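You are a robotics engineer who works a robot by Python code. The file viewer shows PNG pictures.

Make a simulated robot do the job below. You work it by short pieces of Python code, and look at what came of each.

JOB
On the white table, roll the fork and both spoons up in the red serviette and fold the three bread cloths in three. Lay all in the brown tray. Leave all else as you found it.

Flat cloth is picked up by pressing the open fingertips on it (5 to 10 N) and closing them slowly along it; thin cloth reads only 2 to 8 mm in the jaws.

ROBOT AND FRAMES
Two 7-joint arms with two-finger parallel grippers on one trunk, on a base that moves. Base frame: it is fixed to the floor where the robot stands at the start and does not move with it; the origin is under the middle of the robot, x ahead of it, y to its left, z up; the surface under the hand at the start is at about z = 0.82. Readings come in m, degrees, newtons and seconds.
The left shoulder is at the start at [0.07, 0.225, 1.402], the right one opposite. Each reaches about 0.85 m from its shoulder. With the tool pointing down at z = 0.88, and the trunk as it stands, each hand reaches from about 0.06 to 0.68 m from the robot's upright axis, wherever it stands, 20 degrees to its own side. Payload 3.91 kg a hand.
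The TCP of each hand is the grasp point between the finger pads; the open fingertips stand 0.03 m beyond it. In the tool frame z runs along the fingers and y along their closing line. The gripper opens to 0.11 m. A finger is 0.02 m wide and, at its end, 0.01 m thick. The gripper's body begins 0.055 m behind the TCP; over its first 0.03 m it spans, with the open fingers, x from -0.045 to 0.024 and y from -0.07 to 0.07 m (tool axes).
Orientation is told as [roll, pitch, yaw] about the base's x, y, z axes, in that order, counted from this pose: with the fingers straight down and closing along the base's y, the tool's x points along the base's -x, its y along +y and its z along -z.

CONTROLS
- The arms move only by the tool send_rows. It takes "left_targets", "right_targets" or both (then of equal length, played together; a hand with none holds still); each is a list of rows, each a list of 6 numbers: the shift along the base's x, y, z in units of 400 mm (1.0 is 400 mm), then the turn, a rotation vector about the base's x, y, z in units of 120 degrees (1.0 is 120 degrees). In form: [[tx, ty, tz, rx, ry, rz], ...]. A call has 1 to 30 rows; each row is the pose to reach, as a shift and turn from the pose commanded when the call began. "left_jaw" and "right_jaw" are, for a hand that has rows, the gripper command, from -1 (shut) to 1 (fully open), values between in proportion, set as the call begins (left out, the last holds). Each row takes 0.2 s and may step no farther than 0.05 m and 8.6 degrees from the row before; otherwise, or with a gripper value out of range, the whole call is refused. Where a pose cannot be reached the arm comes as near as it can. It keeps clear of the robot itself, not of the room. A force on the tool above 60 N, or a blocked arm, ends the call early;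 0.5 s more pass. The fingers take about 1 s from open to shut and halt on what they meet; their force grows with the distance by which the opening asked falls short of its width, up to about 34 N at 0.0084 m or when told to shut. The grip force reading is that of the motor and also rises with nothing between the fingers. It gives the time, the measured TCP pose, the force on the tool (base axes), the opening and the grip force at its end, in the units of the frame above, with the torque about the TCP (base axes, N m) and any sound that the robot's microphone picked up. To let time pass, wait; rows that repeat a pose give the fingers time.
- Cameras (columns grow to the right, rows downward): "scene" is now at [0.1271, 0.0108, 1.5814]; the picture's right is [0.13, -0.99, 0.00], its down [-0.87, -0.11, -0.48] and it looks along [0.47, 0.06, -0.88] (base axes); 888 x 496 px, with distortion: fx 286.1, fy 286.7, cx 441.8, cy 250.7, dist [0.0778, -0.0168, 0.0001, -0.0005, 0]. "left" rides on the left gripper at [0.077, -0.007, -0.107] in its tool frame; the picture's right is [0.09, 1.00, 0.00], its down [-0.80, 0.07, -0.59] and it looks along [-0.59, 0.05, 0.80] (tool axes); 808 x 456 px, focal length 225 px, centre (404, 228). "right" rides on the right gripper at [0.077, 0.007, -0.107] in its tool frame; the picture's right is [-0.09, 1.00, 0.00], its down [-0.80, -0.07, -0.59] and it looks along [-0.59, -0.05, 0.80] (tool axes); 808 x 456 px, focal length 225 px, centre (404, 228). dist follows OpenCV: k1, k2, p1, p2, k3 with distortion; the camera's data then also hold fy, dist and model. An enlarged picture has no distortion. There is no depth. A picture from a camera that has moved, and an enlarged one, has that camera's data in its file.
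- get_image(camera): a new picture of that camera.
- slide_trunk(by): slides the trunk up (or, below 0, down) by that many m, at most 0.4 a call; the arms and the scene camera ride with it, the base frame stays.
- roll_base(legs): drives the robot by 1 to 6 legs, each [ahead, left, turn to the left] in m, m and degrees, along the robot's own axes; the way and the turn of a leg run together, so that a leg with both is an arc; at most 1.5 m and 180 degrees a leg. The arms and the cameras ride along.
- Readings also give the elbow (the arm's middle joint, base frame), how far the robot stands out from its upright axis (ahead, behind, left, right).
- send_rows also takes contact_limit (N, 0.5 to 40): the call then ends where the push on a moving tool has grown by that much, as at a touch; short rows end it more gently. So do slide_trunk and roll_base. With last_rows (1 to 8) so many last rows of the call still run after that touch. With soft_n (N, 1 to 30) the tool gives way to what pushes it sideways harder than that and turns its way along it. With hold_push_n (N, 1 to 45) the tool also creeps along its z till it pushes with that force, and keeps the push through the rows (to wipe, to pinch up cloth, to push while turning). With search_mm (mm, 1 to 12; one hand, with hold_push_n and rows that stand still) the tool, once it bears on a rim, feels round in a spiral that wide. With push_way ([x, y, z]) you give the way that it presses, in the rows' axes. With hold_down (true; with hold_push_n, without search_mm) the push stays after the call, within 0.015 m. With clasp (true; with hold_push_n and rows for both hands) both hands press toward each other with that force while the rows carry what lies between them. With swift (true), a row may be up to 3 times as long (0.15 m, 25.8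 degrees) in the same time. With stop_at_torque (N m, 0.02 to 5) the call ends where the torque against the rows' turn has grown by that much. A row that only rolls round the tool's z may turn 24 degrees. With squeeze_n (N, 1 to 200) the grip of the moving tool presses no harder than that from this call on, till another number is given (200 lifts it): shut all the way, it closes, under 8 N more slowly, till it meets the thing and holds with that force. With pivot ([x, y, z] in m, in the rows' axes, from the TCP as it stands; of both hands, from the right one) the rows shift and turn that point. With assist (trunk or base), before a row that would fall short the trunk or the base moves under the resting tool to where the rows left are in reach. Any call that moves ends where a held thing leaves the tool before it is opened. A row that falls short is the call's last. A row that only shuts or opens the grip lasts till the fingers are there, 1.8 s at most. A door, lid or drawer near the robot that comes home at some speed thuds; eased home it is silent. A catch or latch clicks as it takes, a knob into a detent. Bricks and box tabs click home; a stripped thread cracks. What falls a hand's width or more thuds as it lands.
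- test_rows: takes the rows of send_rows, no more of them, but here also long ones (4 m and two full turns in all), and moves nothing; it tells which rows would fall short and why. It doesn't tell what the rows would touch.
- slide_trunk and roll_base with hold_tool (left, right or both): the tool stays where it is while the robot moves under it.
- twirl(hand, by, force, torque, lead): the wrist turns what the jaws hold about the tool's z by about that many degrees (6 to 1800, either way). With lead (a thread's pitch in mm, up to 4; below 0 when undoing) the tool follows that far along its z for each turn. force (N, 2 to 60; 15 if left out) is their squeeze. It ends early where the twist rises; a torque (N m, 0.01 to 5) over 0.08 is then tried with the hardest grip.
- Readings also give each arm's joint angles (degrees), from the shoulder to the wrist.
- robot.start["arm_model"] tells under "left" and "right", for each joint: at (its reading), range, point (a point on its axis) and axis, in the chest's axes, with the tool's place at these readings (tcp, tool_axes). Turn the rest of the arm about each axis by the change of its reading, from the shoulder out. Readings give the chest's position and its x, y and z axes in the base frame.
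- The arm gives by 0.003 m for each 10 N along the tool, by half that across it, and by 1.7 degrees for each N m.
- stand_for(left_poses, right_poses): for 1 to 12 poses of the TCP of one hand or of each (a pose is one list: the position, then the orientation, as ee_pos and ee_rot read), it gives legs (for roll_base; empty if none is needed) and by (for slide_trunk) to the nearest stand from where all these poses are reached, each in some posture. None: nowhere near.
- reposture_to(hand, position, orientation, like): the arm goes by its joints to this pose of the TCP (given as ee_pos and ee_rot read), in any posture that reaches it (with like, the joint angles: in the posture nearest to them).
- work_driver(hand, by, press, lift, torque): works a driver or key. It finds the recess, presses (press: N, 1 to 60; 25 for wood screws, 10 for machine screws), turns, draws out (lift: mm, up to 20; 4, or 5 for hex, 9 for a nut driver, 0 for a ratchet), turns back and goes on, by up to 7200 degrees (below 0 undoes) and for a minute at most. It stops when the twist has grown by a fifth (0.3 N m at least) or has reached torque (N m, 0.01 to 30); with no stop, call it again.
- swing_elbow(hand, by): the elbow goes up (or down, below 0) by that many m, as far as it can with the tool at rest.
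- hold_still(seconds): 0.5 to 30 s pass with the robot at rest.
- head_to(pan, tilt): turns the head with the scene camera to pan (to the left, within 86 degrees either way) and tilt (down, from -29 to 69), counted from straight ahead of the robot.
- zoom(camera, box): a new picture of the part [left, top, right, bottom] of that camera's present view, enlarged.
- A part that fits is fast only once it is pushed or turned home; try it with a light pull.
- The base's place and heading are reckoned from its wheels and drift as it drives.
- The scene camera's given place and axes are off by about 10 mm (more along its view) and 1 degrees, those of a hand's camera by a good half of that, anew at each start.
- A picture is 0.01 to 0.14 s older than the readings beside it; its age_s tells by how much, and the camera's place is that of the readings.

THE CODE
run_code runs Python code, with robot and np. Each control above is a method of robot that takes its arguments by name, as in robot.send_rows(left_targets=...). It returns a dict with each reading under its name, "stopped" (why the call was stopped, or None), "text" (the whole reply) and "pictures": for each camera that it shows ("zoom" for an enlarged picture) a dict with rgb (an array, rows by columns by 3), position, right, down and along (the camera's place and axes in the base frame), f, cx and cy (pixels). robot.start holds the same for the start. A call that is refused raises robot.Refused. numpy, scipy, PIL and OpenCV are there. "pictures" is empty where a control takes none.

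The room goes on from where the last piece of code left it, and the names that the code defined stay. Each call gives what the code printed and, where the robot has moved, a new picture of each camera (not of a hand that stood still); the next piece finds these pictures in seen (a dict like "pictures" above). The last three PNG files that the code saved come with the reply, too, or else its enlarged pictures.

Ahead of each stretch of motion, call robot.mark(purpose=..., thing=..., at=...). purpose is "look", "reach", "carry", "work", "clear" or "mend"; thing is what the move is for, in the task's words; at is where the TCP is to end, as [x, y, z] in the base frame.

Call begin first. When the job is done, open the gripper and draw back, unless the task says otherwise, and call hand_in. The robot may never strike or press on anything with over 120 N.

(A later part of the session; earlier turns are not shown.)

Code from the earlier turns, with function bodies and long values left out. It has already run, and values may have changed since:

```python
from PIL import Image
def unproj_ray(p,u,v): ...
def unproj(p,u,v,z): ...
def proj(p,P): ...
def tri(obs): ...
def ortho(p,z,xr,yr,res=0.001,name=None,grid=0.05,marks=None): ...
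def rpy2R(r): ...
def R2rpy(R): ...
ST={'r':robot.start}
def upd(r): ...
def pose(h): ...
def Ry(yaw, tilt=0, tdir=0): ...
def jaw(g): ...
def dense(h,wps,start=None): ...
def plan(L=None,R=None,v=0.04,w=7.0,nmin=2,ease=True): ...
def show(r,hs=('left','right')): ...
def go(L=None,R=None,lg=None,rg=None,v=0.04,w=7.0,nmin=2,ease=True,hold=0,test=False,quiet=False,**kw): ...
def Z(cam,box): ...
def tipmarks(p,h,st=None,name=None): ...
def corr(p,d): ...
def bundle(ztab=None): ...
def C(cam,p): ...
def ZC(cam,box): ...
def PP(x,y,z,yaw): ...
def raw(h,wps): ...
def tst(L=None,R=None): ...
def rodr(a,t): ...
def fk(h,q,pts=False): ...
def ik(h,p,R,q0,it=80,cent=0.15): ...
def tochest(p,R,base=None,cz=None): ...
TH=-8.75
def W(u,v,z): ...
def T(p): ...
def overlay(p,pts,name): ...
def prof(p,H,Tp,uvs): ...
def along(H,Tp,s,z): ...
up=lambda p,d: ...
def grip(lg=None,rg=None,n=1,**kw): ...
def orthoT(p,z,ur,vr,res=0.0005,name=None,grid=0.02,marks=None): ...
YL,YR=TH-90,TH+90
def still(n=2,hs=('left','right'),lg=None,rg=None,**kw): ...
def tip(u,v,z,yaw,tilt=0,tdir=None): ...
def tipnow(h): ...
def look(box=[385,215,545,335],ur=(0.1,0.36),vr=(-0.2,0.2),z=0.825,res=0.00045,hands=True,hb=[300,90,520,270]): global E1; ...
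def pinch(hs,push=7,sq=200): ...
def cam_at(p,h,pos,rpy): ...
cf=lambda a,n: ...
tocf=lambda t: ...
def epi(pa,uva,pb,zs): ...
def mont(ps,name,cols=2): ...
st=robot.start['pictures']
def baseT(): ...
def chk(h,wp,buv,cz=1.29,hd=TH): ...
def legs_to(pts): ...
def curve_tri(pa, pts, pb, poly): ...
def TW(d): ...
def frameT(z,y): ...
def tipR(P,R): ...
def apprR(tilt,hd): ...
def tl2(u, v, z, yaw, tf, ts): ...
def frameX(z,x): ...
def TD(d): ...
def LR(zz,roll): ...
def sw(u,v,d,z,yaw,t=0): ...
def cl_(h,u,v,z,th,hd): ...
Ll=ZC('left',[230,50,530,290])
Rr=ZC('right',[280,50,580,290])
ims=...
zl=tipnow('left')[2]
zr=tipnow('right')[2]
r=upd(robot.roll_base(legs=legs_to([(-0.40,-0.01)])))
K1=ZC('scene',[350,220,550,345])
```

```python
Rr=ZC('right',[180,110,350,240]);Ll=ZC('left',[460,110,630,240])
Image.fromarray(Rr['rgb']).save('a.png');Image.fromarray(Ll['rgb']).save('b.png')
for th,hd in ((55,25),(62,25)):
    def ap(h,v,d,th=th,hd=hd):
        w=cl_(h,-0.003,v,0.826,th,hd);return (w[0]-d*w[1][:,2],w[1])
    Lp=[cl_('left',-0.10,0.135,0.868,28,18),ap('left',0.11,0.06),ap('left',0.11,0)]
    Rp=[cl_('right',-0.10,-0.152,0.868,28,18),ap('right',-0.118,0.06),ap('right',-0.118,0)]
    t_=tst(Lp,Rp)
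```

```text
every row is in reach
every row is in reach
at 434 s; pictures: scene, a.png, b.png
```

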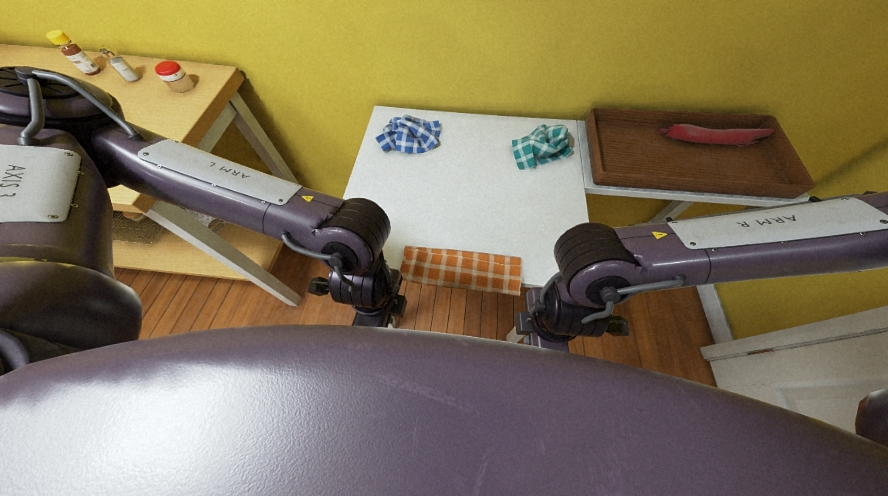

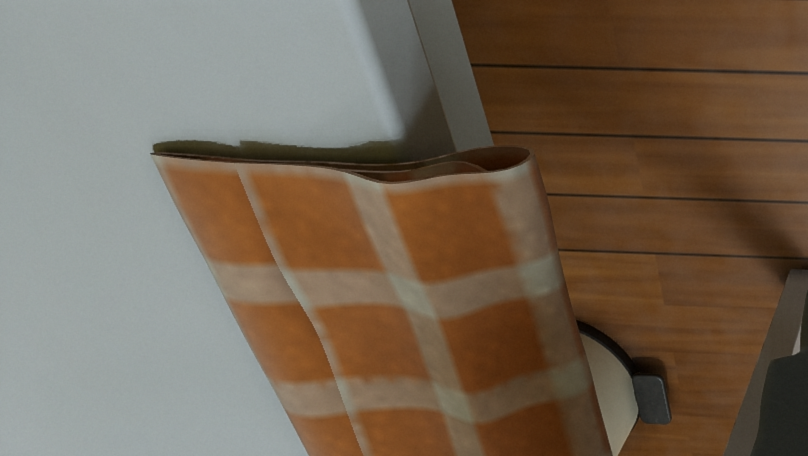

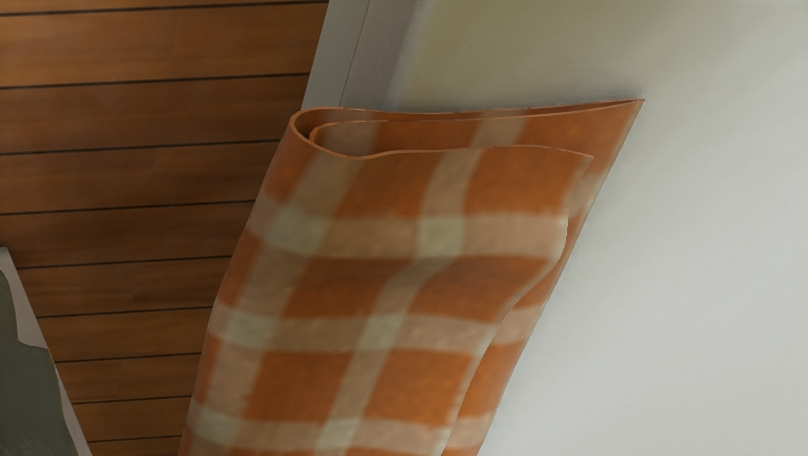

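```python
X,e=tri([(K1,723,302),(Rr,531,153)]);print('R corner',T(X).round(4),e)
X,e=tri([(K1,262,102),(Ll,644,99)]);print('L far corner',T(X).round(4),e)
X,e=tri([(K1,730,149),(Rr,152,153)]);print('R far corner',T(X).round(4),e)
for uv in [(395,120),(357,20)]: print('R edge',T(unproj(Rr,*uv,0.819)).round(4))
for uv in [(397,90),(417,20)]: print('L edge',T(unproj(Ll,*uv,0.819)).round(4))
for z in (0.81,0.815,0.82,0.825): print(z,T(unproj(Ll,240,230,z)).round(4),T(unproj(Ll,210,320,z)).round(4),T(unproj(K1,290,250,z)).round(4),'|',T(unproj(Rr,555,240,z)).round(4),T(unproj(K1,665,294,z)).round(4))
print(T(unproj(K1,745,257,0.819)).round(4))
```

```text
R corner [-0.0284 -0.1528  0.8104] [array([ 0.5, -1.5]), array([3.7, 0.4])]
L far corner [0.0617 0.1449 0.8231] [array([0.2, 0.4]), array([ 1.4, -0.6])]
R far corner [ 0.0676 -0.153   0.8239] [array([ 0.2, -0.3]), array([1.2, 0.3])]
R edge [ 0.0018 -0.1628  0.819 ]
R edge [ 0.0027 -0.1861  0.819 ]
L edge [-0.0034  0.1481  0.819 ]
L edge [-0.0044  0.1644  0.819 ]
0.81 [-0.0309  0.1076  0.81  ] [-0.0333  0.0775  0.81  ] [-0.031   0.1107  0.81  ] | [-0.0278 -0.1274  0.81  ] [-0.0287 -0.118   0.81  ]
0.815 [-0.0335  0.1098  0.815 ] [-0.0359  0.0805  0.815 ] [-0.0329  0.1098  0.815 ] | [-0.0305 -0.1298  0.815 ] [-0.0307 -0.1171  0.815 ]
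0.82 [-0.0362  0.1121  0.82  ] [-0.0385  0.0835  0.82  ] [-0.0348  0.109   0.82  ] | [-0.0331 -0.1321  0.82  ] [-0.0326 -0.1163  0.82  ]
0.825 [-0.0388  0.1144  0.825 ] [-0.0411  0.0865  0.825 ] [-0.0367  0.1081  0.825 ] | [-0.0357 -0.1345  0.825 ] [-0.0345 -0.1154  0.825 ]
[-0.0022 -0.1634  0.819 ]
at 434 s; pictures: none, as the robot has not moved
```

```python
def ap(h,u,v,du,dz,th=62,hd=25):
    s=1 if h=='left' else -1
    return cl_(h,u-du,v+s*du*0.35,0.826+dz,th,hd)
Lp=[cl_('left',-0.105,0.135,0.862,30,18),ap('left',-0.006,0.112,0.05,0.006),ap('left',-0.006,0.112,0,0)]
Rp=[cl_('right',-0.105,-0.15,0.862,30,18),ap('right',-0.003,-0.12,0.05,0.006),ap('right',-0.003,-0.12,0,0)]
r=go(Lp,Rp,lg=0.078,rg=0.078,v=0.02,w=6.5)
Image.fromarray(Z('left',[250,60,560,290])['rgb']).save('a.png');Image.fromarray(Z('right',[250,60,560,290])['rgb']).save('b.png')
```

```text
t=438.6 stopped=None
  left [0.2878, 0.2779, 0.8398] [61.9, 0.0, -123.8] F[0.5, 0.7, -0.2] gap 0.0783 grip 0.1 q[42, 55, -124, 112, 56, -25, -41]
  right [0.2531, 0.0271, 0.8401] [-61.9, 0.0, 106.2] F[1.6, -3.4, 1.0] gap 0.0783 grip 0.0 q[40, 52, -120, 111, 56, -27, -43]
  >> left joints allow a turn about the tool's z of: [140.0, -220.0] | right joints allow a turn about the tool's z of: [230.0, -140.0] (6s real)
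at 439 s; pictures: scene, right, left, a.png, b.png
```

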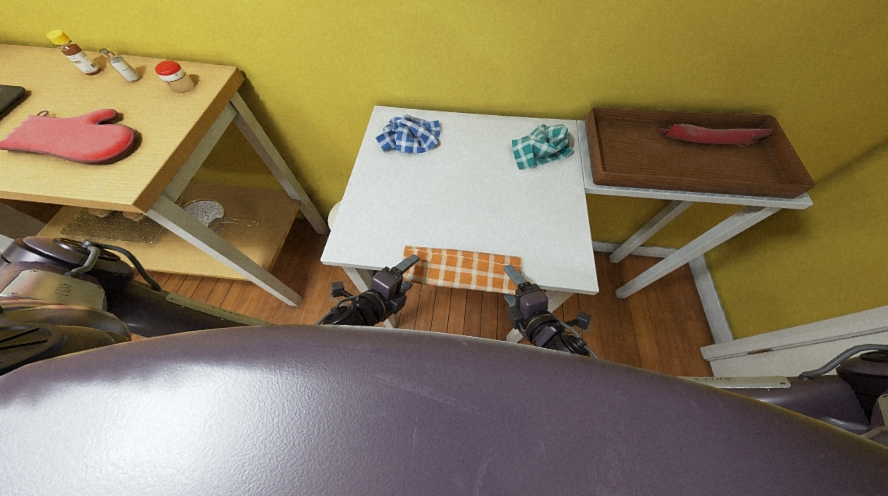

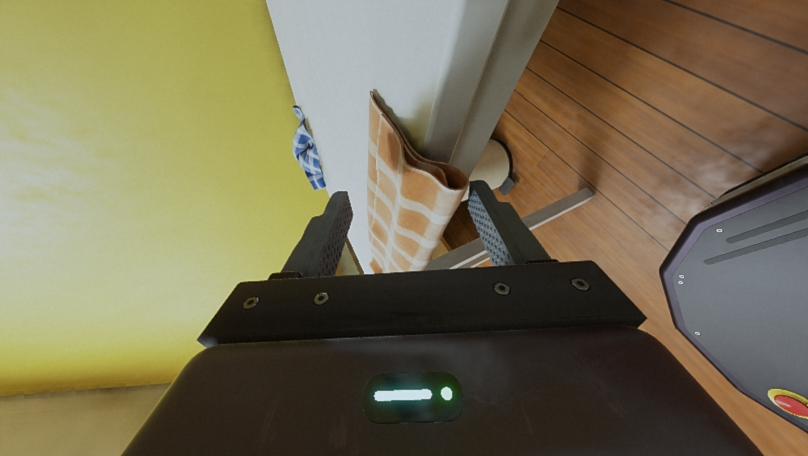

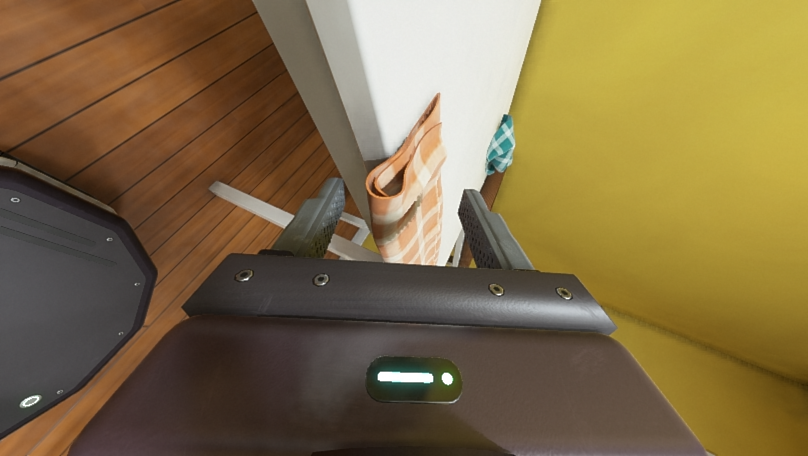

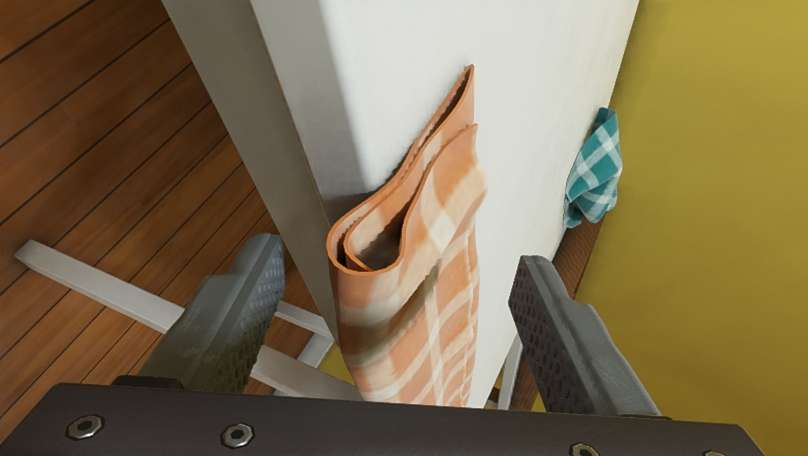

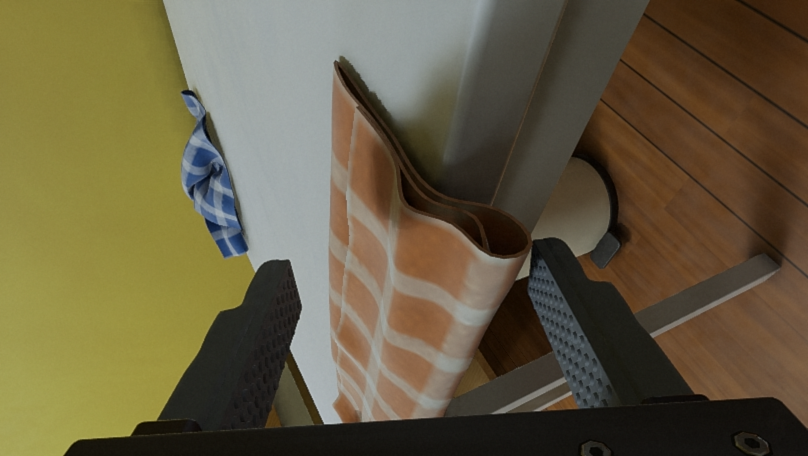

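```python
r=grip(lg=0,rg=0,squeeze_n=200)
Image.fromarray(Z('left',[250,60,560,290])['rgb']).save('a.png');Image.fromarray(Z('right',[250,60,560,290])['rgb']).save('b.png')
```

```text
t=439.9 stopped=None
  left [0.2878, 0.2777, 0.8413] [61.9, -0.2, -123.8] F[0.7, -1.2, 1.2] gap 0.0038 grip 34.0 q[42, 55, -124, 112, 56, -25, -41]
  right [0.2532, 0.0268, 0.8409] [-61.9, -0.1, 106.2] F[3.9, -0.9, 1.3] gap 0.0034 grip 34.3 q[40, 52, -120, 111, 56, -27, -43]
at 440 s; pictures: scene, right, left, a.png, b.png
```

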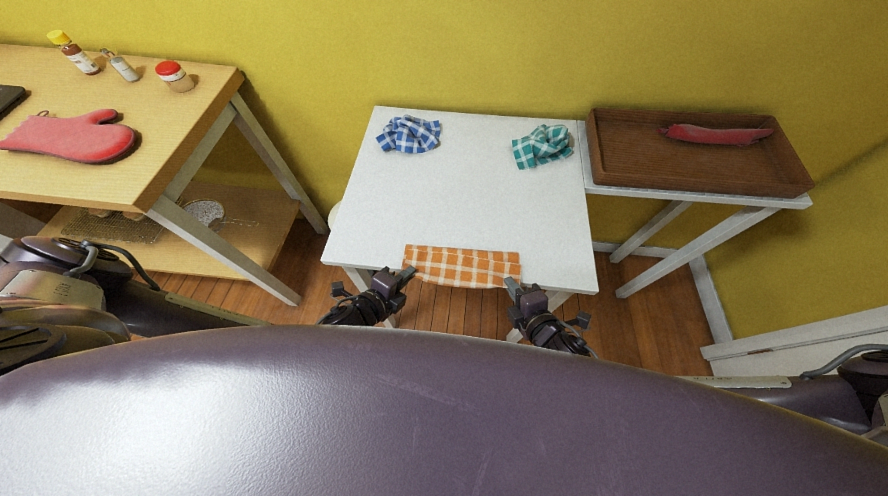

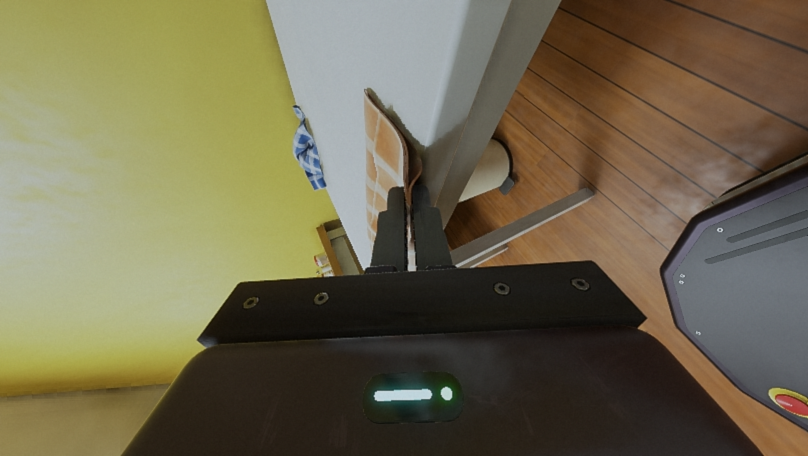

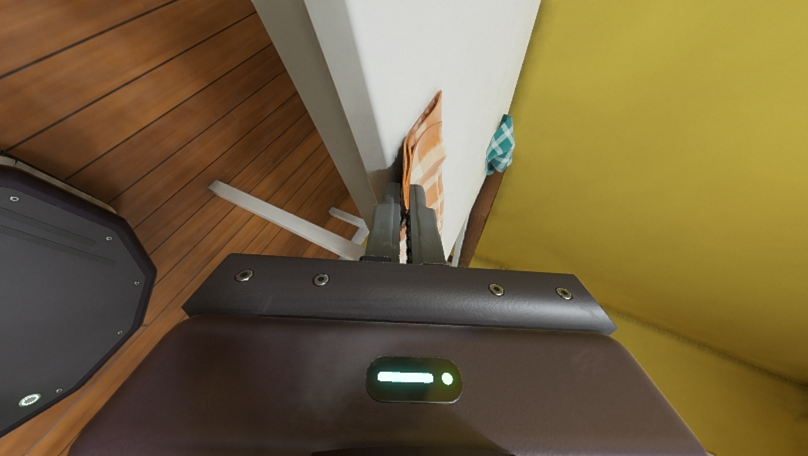

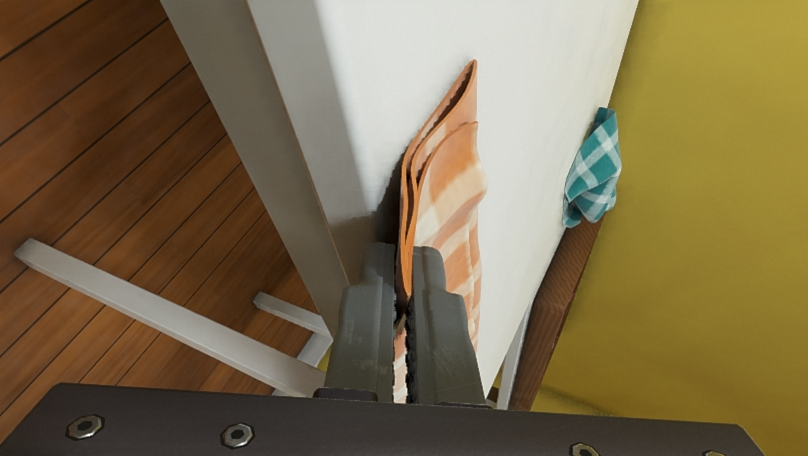

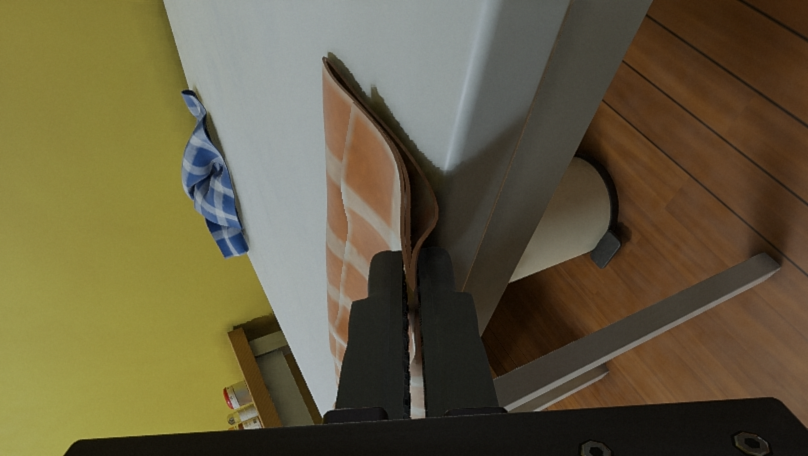

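```python
robot.mark(purpose='carry',thing='folded orange bread cloth',at=list(W(0.45,-0.52,0.87)))
Lp=[cl_('left',0.0,0.111,0.85,62,25),cl_('left',0.035,0.111,0.93,60,25),cl_('left',0.06,0.111,1.0,58,25)]
Rp=[cl_('right',0.003,-0.12,0.85,62,25),cl_('right',0.038,-0.12,0.93,60,25),cl_('right',0.063,-0.12,1.0,58,25)]
r=go(Lp,Rp,v=0.025)
Image.fromarray(Z('left',[250,60,560,290])['rgb']).save('a.png');Image.fromarray(Z('right',[250,60,560,290])['rgb']).save('b.png')
def pl_(u,v,z,th,ang,half=0.1155,hd=25):
    # pair of clamp poses, centre (u,v), band turned by ang (deg, ccw)
    a=np.radians(ang);d=np.array([-np.sin(a),np.cos(a)])*half
    return (tip(u+d[0],v+d[1],z,YL-hd+ang,th,TH-hd+ang),tip(u-d[0],v-d[1],z,YR+hd+ang,th,TH+hd+ang))
for buv in [(-0.08,-0.67),(-0.12,-0.65),(-0.15,-0.64)]:
    for u,z,th in [(0.51,0.905,50),(0.462,0.842,30)]:
        a,b=pl_(u,-0.505,z,th,-9);print(buv,chk('left',a,buv),chk('right',b,buv))
```

```text
t=442.2 stopped=None
  left [0.3533, 0.2675, 1.0144] [58.1, -0.2, -123.6] F[2.0, 1.1, 0.4] gap 0.0038 grip 34.1 q[65, 75, -107, 138, 11, -40, -19]
  right [0.3174, 0.017, 1.0151] [-58.1, -0.1, 106.2] F[0.9, -0.3, -1.6] gap 0.0034 grip 34.4 q[64, 71, -105, 137, 11, -44, -19]
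  >> left joints allow a turn about the tool's z of: [160.0, -190.0] | right joints allow a turn about the tool's z of: [190.0, -160.0] (15s real)
(-0.08, -0.67) l e=0.000 a=0.0 margin 52(j4) q=[51, 69, -78, 92, -18, 2, -20] r e=0.000 a=0.0 margin 47(j2) q=[50, 24, -84, 96, -9, -59, -7]
(-0.08, -0.67) l e=0.000 a=0.0 margin 46(j5) q=[54, 63, -79, 90, -38, -8, -17] r e=0.000 a=0.0 margin 35(j5) q=[47, 16, -73, 86, -49, -58, 16]
(-0.12, -0.65) l e=0.000 a=0.0 margin 60(j4) q=[55, 61, -78, 84, -21, 2, -21] r e=0.000 a=0.0 margin 47(j2) q=[52, 24, -81, 90, -14, -53, -6]
(-0.12, -0.65) l e=0.000 a=0.0 margin 43(j5) q=[57, 55, -80, 82, -41, -7, -18] r e=0.000 a=0.0 margin 36(j5) q=[52, 17, -75, 80, -48, -51, 15]
(-0.15, -0.64) l e=0.000 a=0.0 margin 61(j5) q=[57, 55, -78, 77, -23, 3, -21] r e=0.000 a=0.0 margin 47(j2) q=[54, 24, -80, 85, -16, -49, -5]
(-0.15, -0.64) l e=0.000 a=0.0 margin 42(j5) q=[60, 49, -80, 74, -42, -6, -19] r e=0.000 a=0.0 margin 37(j5) q=[55, 16, -76, 75, -47, -46, 13]
at 443 s; pictures: scene, right, left, a.png, b.png
```

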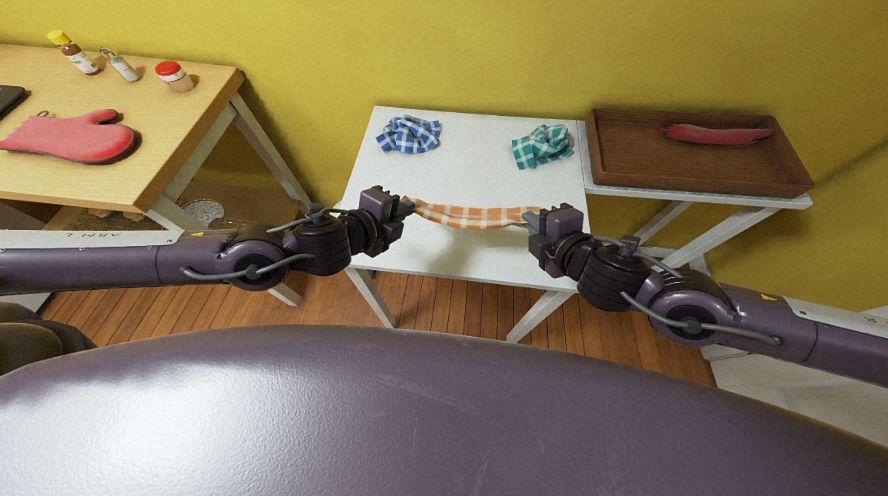

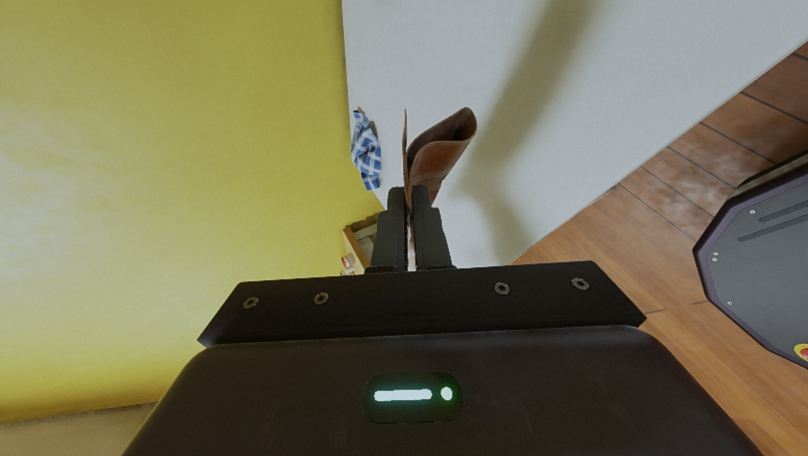

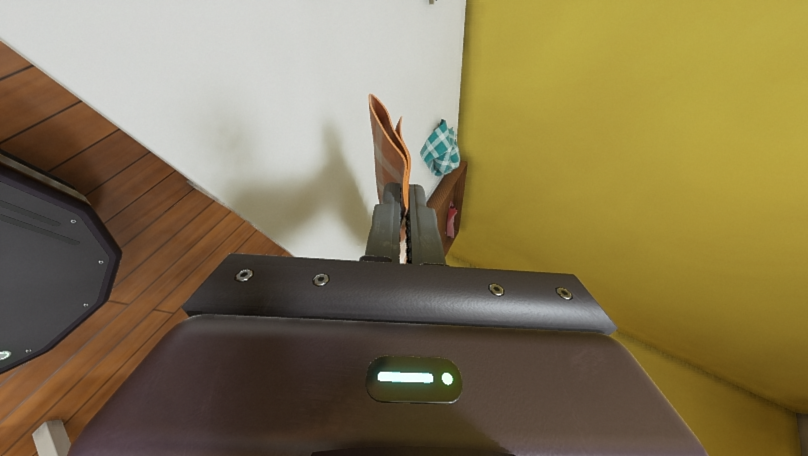

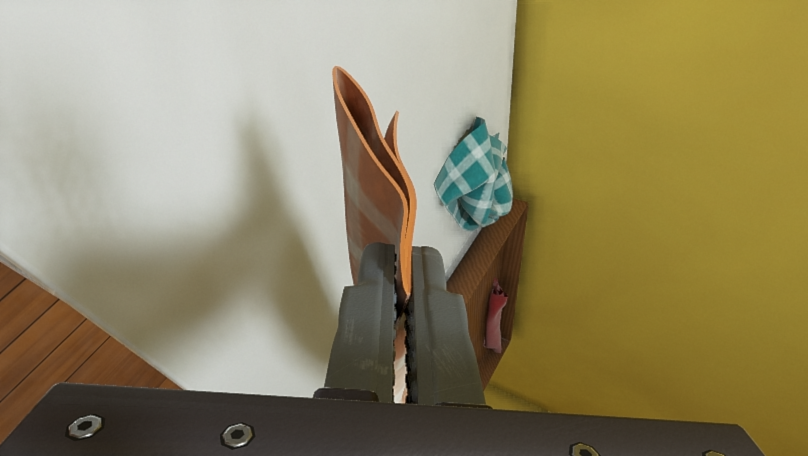

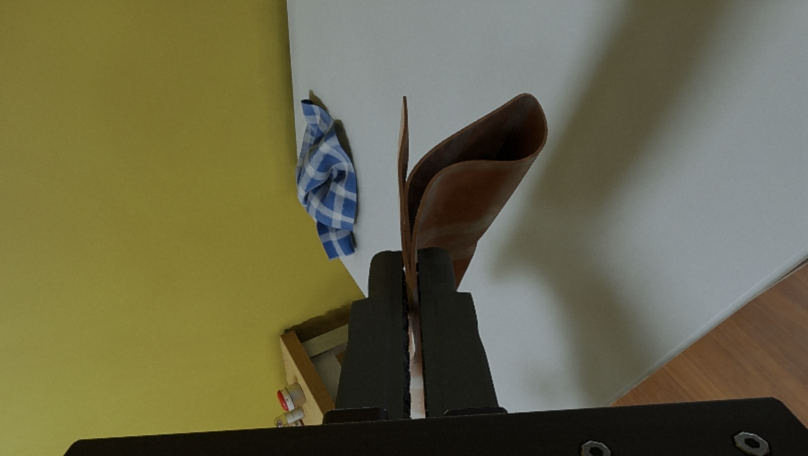

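```python
for buv in [(-0.20,-0.62),(-0.24,-0.60),(-0.26,-0.52),(-0.30,-0.50)]:
    for u,z,th in [(0.52,0.905,55),(0.462,0.842,30)]:
        a,b=pl_(u,-0.505,z,th,-9);print(buv,chk('left',a,buv),chk('right',b,buv))
S=C('scene',robot.get_image(camera='scene')['pictures']['scene'])
q=ZC('scene',[480,270,620,350]);Image.fromarray(q['rgb']).save('a.png')
print(T(unproj(S,512,339,0)),T(unproj(S,391,326,0)),T(unproj(S,598,291,0.82)),T(unproj(S,321,260,0.82)))
```

```text
(-0.2, -0.62) l e=0.000 a=0.0 margin 59(j4) q=[59, 44, -79, 61, -19, 9, -23] r e=0.000 a=0.0 margin 45(j2) q=[54, 22, -80, 74, -8, -40, -12]
(-0.2, -0.62) l e=0.000 a=0.0 margin 40(j5) q=[64, 38, -81, 59, -44, -3, -21] r e=0.000 a=0.0 margin 37(j2) q=[58, 14, -77, 64, -45, -39, 8]
(-0.24, -0.6) l e=0.000 a=0.0 margin 45(j4) q=[63, 34, -80, 47, -21, 12, -25] r e=0.000 a=0.0 margin 42(j2) q=[57, 19, -79, 64, -11, -33, -12]
(-0.24, -0.6) l e=0.000 a=0.0 margin 39(j5) q=[67, 27, -83, 42, -45, 2, -24] r e=0.000 a=0.0 margin 34(j2) q=[61, 11, -77, 53, -44, -32, 3]
(-0.26, -0.52) l e=0.000 a=0.0 margin 38(j4) q=[64, 22, -80, 40, -21, 8, -24] r e=0.000 a=0.0 margin 50(j2) q=[58, 27, -78, 64, -13, -25, -13]
(-0.26, -0.52) l e=0.000 a=0.0 margin 27(j4) q=[69, 13, -86, 29, -44, 2, -22] r e=0.000 a=0.0 margin 40(j5) q=[63, 19, -78, 53, -44, -25, 0]
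(-0.3, -0.5) l e=0.006 a=0.2 margin 1(j4) q=[68, 0, -121, 3, 0, 30, 14] r e=0.000 a=0.0 margin 44(j2) q=[61, 21, -78, 50, -14, -16, -14]
(-0.3, -0.5) l e=0.035 a=8.2 margin 0(j3) q=[70, -5, -147, 3, -5, 41, 41] r e=0.000 a=0.0 margin 33(j4) q=[66, 12, -79, 35, -43, -16, -7]
[ 0.0517 -0.3006  0.    ] [0.0324 0.3076 0.    ] [ 0.0048 -0.329   0.82  ] [-0.0044  0.3439  0.82  ]
at 443 s; pictures: a.png
```

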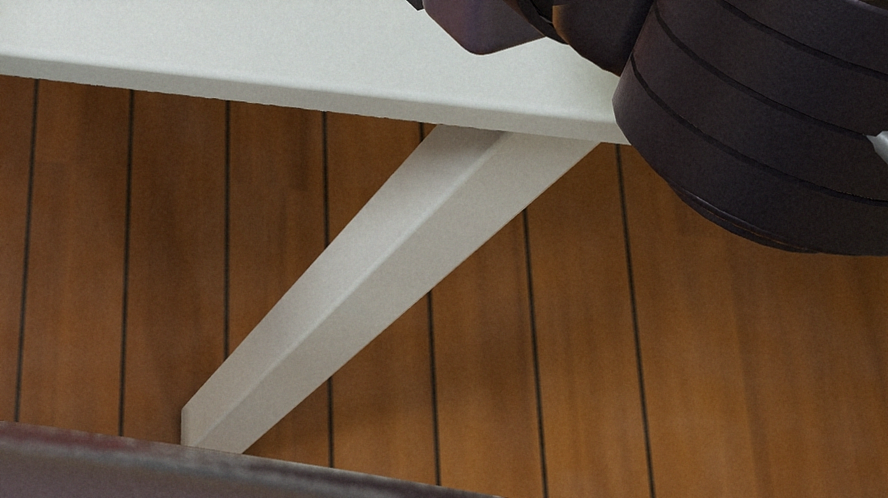

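```python
r=ST['r'];print(r['stands out'],T(np.array(r['right_elbow'])),T(np.array(r['left_elbow'])))
for uv in [(702,358),(720,388),(700,346),(690,270)]: print(uv,T(unproj(S,*uv,0.0)).round(3))
st_=C('scene',st['scene'])
def elb(h,wp,buv,cz=1.29):
    b=W(buv[0],buv[1],0);p,R=tochest(wp[0],wp[1],base=[b[0],b[1],TH],cz=cz)
    q,e,a=ik(h,p,R,ST['r'][h+'_joint angles']);return fk(h,q,True)[2][3].round(3)
for u,z,th in [(0.52,0.905,55),(0.462,0.842,30),(0.3,1.0,58)]:
    a,b=pl_(u,-0.505,z,th,-9);print(elb('right',b,(-0.24,-0.57)))
```

```text
[0.47, 0.26, 0.58, 0.57] [-0.2281 -0.5167  1.236 ] [-0.2475  0.4961  1.247 ]
(702, 358) [ 0.099 -1.159  0.   ]
(720, 388) [-0.019 -1.197  0.   ]
(700, 346) [ 0.153 -1.166  0.   ]
(690, 270) [ 0.556 -1.226  0.   ]
[ 0.304 -0.328 -0.152]
[ 0.326 -0.289 -0.136]
[ 0.225 -0.442 -0.135]
at 443 s; pictures: none, as the robot has not moved
```

```python
t0=ST['r']['clock']
r=upd(robot.roll_base(legs=legs_to([(-0.25,-0.515)])));show(r);print(baseT(),r['clock']-t0,tipnow('left'),tipnow('right'))
S=ZC('scene',[340,100,640,260]);Image.fromarray(S['rgb']).save('a.png')
orthoT(S,0.868,(0.28,0.66),(-0.92,-0.30),res=0.0007,name='o1.png')
```

```text
t=446.1 stopped=None
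  left [0.4324, -0.2445, 1.0146] [57.8, 0.2, -123.3] F[1.7, 1.3, -1.4] gap 0.0038 grip 33.7 q[66, 75, -107, 138, 10, -41, -19]
  right [0.3978, -0.4943, 1.015] [-58.1, 0.0, 106.5] F[1.0, -2.5, 0.1] gap 0.0034 grip 33.8 q[64, 71, -105, 137, 11, -44, -19]
(array([-0.2442, -0.5103]), -8.2) 3.900000000000034 [ 0.2163 -0.3819  0.9986] [ 0.22   -0.6127  0.9991]
at 446 s; pictures: scene, right, left, a.png, o1.png
```

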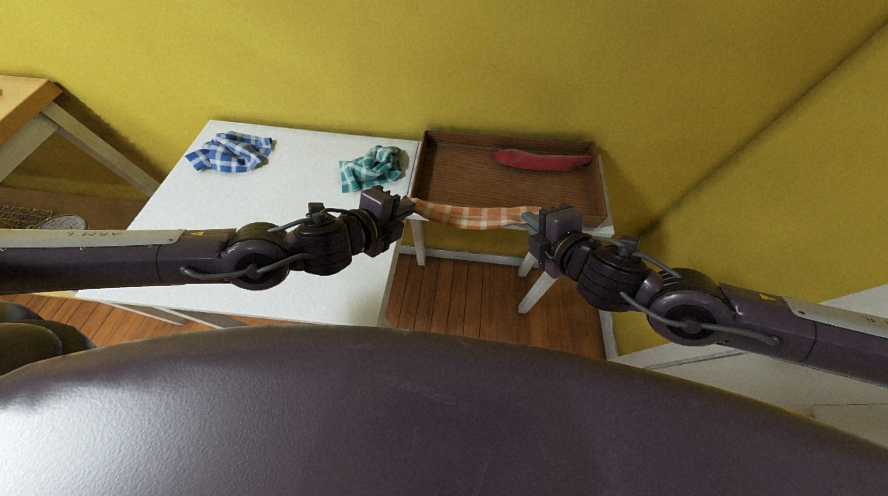

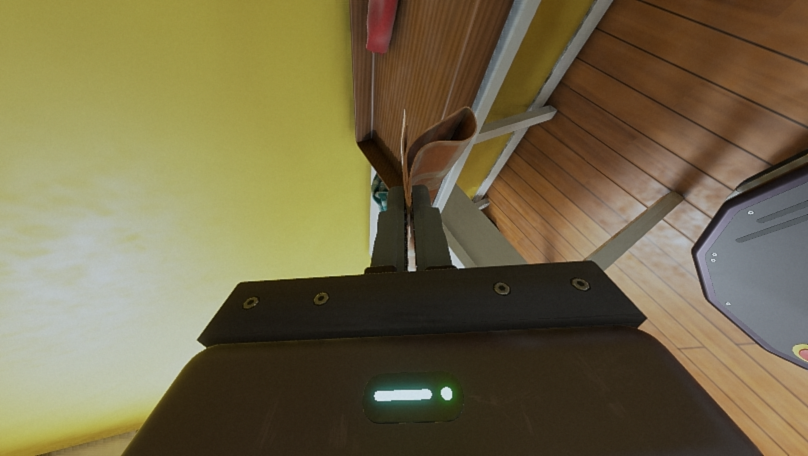

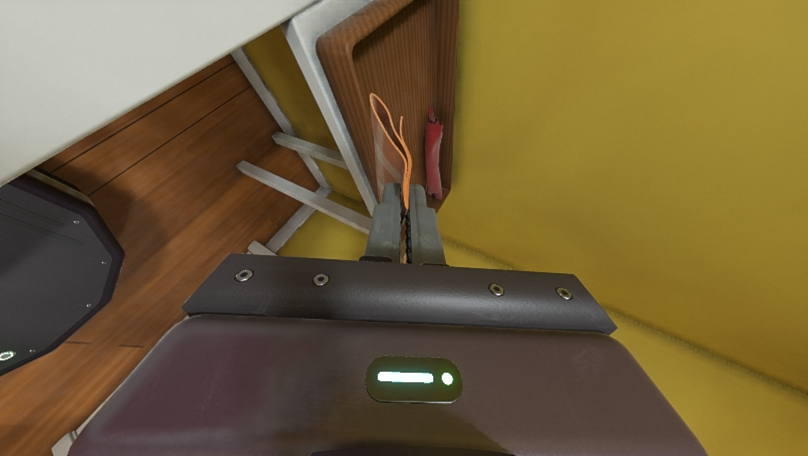

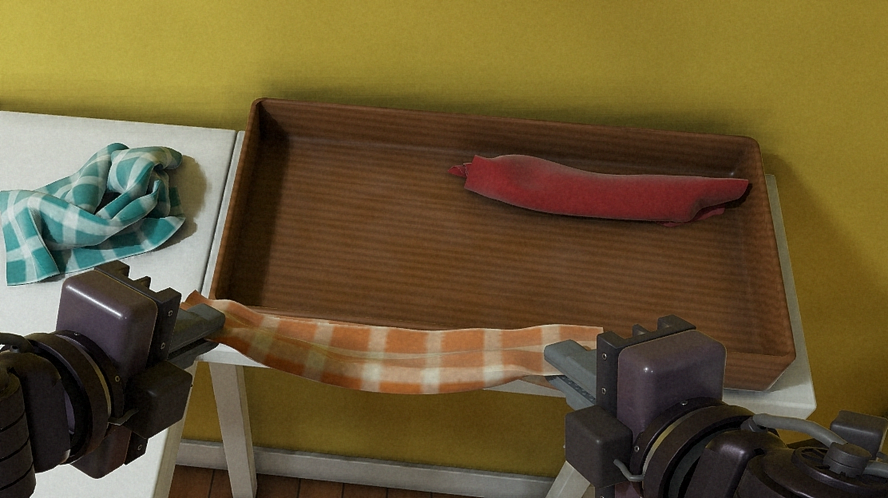

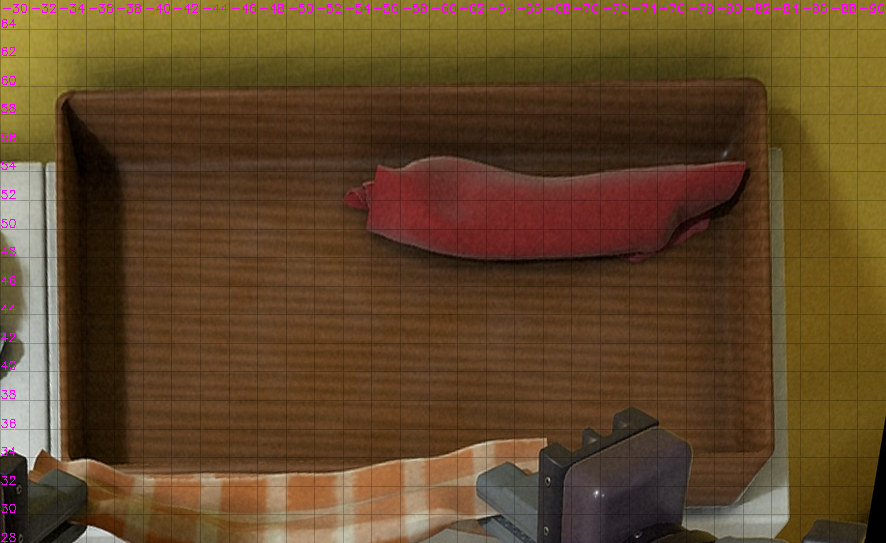

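```python
import inspect
show(ST['r'])
print(baseT())
```

```text
t=446.1 stopped=None
  left [0.4324, -0.2445, 1.0146] [57.8, 0.2, -123.3] F[1.7, 1.3, -1.4] gap 0.0038 grip 33.7 q[66, 75, -107, 138, 10, -41, -19]
  right [0.3978, -0.4943, 1.015] [-58.1, 0.0, 106.5] F[1.0, -2.5, 0.1] gap 0.0034 grip 33.8 q[64, 71, -105, 137, 11, -44, -19]
(array([-0.2442, -0.5103]), -8.2)
at 446 s; pictures: none, as the robot has not moved
```

```python
S=C('scene',robot.get_image(camera='scene')['pictures']['scene'])
Image.fromarray(S['rgb']).resize((1776,992),Image.BICUBIC).save('s.png')
E1=ZC('scene',[330,130,560,300]);Image.fromarray(E1['rgb']).save('a.png')
orthoT(E1,0.868,(0.28,0.68),(-0.9,-0.28),res=0.0006,name='o1.png')
print(S['position'],S['along'])
```

```text
[ 0.099  -0.3202  1.4695] [ 0.4709 -0.0013 -0.8822]
at 446 s; pictures: s.png, a.png, o1.png
```

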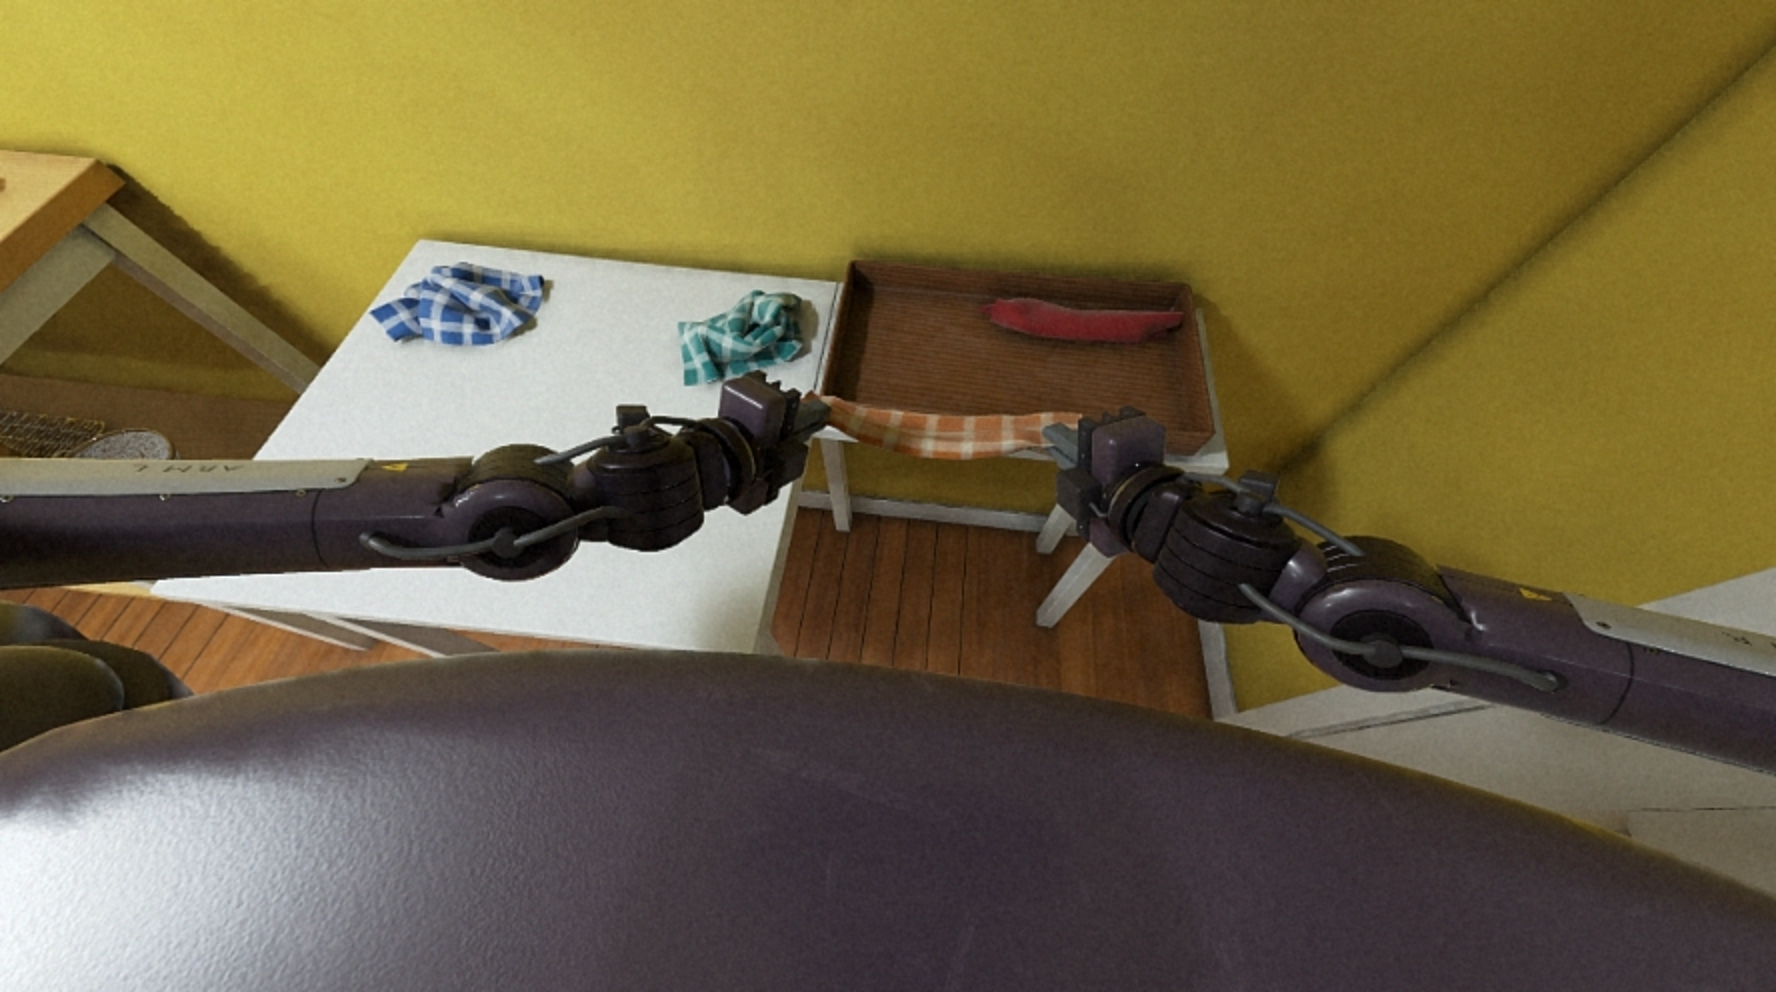

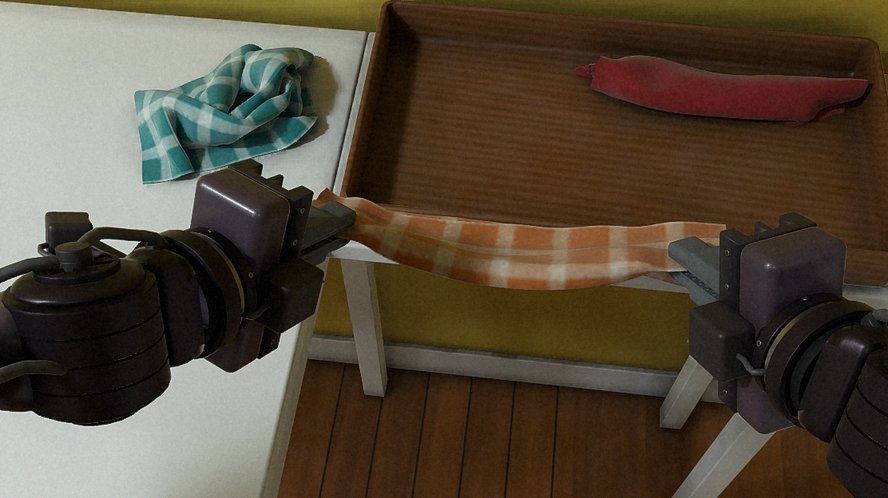

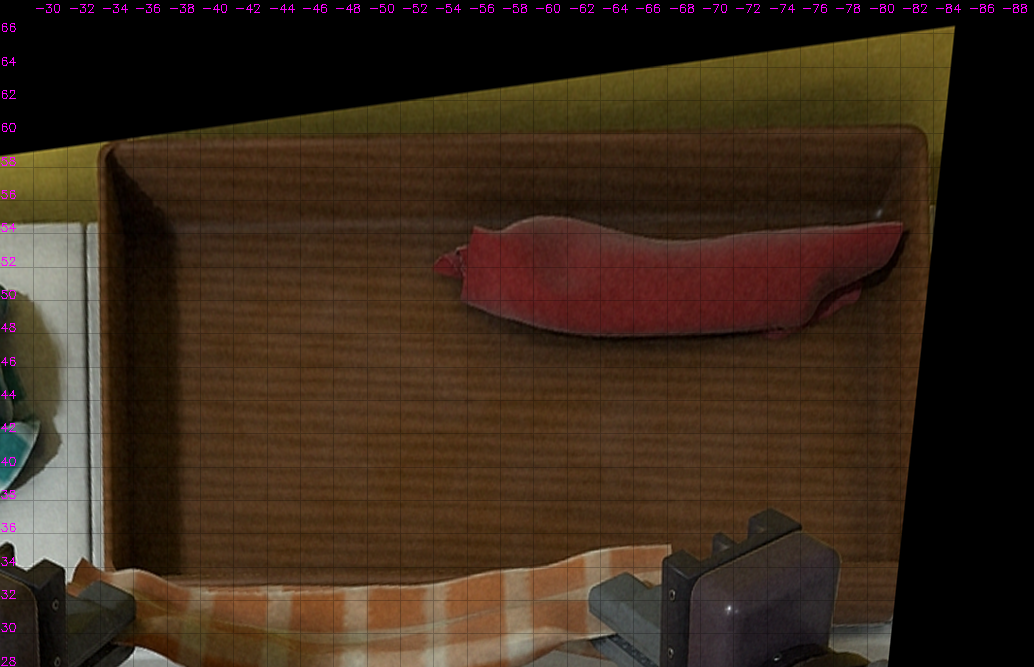

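```python
P=[pl_(0.44,-0.505,0.985,56,-5),pl_(0.525,-0.505,0.925,52,-9),pl_(0.515,-0.505,0.885,44,-9),pl_(0.485,-0.505,0.858,36,-9),pl_(0.455,-0.505,0.842,30,-9)]
t_=tst([p[0] for p in P],[p[1] for p in P])
for p in P: print(T(p[0][0]).round(3),T(p[1][0]).round(3))
Image.fromarray(robot.get_image(camera='left')['pictures']['left']['rgb']).save('a.png')
Image.fromarray(robot.get_image(camera='right')['pictures']['right']['rgb']).save('b.png')
```

```text
every row is in reach
[ 0.429 -0.378  1.002] [ 0.407 -0.629  1.002]
[ 0.523 -0.378  0.943] [ 0.484 -0.626  0.943]
[ 0.516 -0.379  0.907] [ 0.477 -0.625  0.907]
[ 0.488 -0.381  0.882] [ 0.45  -0.624  0.882]
[ 0.461 -0.383  0.868] [ 0.423 -0.623  0.868]
at 446 s; pictures: scene, a.png, b.png
```

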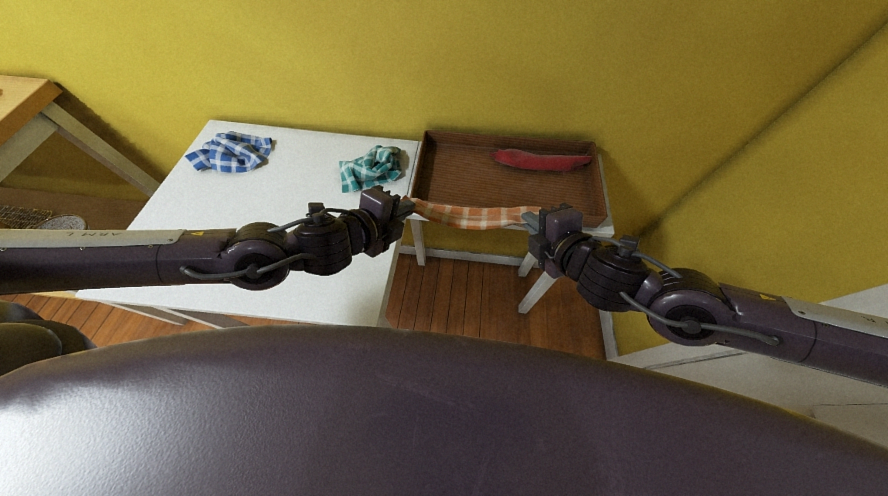

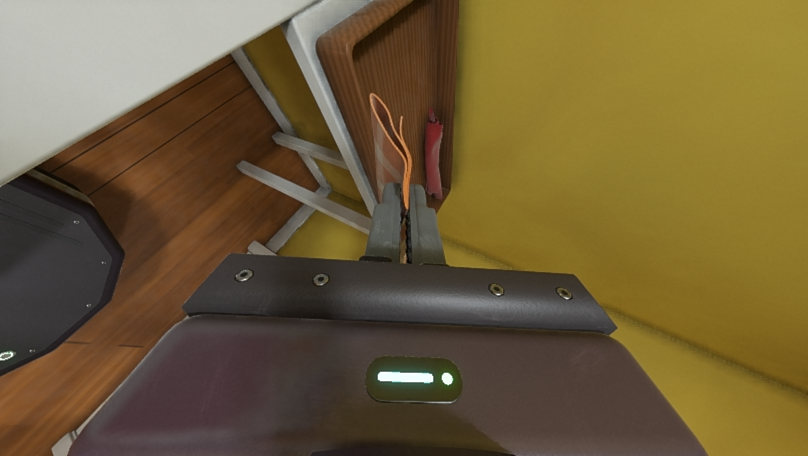

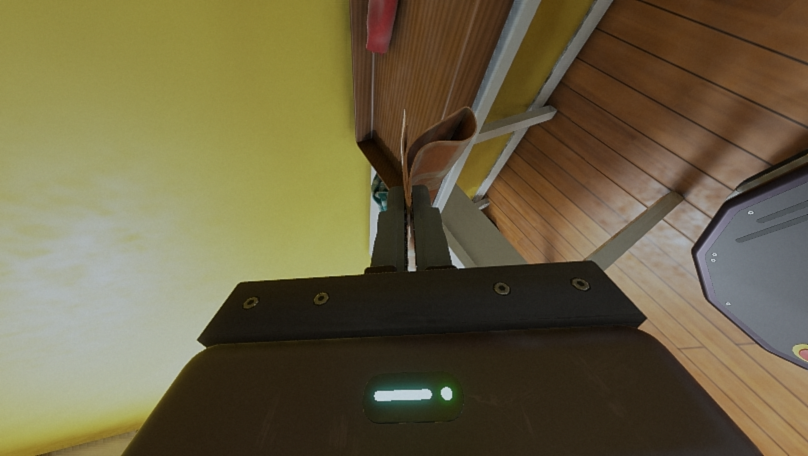

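```python
P=[pl_(0.42,-0.505,0.985,57,-5),pl_(0.508,-0.505,0.945,56,-10),pl_(0.518,-0.505,0.905,54,-10),pl_(0.492,-0.505,0.878,46,-10),pl_(0.468,-0.505,0.858,38,-10),pl_(0.452,-0.505,0.843,33,-10)]
t_=tst([p[0] for p in P],[p[1] for p in P])
if 'every row' in t_['text']:
    robot.mark(purpose='carry',thing='orange bread cloth',at=P[-1][0][0].tolist())
    go([p[0] for p in P[:3]],[p[1] for p in P[:3]],v=0.035)
    go([p[0] for p in P[3:]],[p[1] for p in P[3:]],v=0.015,w=4)
    print(tipnow('left'),tipnow('right'))
    look([380,110,620,250],(0.30,0.62),(-0.86,-0.30),z=0.83,res=0.0006,hb=[280,60,540,260])
```

```text
every row is in reach
t=449.1 stopped=None
  left [0.7529, -0.2994, 0.9225] [54.0, 0.1, -133.7] F[1.8, 1.1, 1.0] gap 0.0038 grip 34.2 q[70, 25, -97, 48, -14, 7, -10]
  right [0.6718, -0.5372, 0.9225] [-53.9, 0.1, 96.2] F[3.2, -1.9, 0.7] gap 0.0034 grip 34.6 q[67, 32, -94, 72, -12, -26, 2]
  >> left joints allow a turn about the tool's z of: [200.0, -310.0] | right joints allow a turn about the tool's z of: [250.0, -220.0] (18s real)
t=451.9 stopped=None
  left [0.6921, -0.2951, 0.8679] [33.2, 0.0, -133.6] F[3.4, 0.4, 0.4] gap 0.0038 grip 33.7 q[74, 22, -104, 51, -32, 3, -3]
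  right [0.6148, -0.5274, 0.8679] [-33.0, 0.1, 96.3] F[3.5, -2.5, 2.2] gap 0.0034 grip 33.8 q[67, 29, -91, 69, -37, -25, 12]
  >> left joints allow a turn about the tool's z of: [200.0, -300.0] | right joints allow a turn about the tool's z of: [270.0, -220.0] (35s real)
[ 0.471  -0.3913  0.8428] [ 0.4323 -0.6191  0.8427]
at 452 s; pictures: scene, right, left, o1.png, a.png, b.png
```

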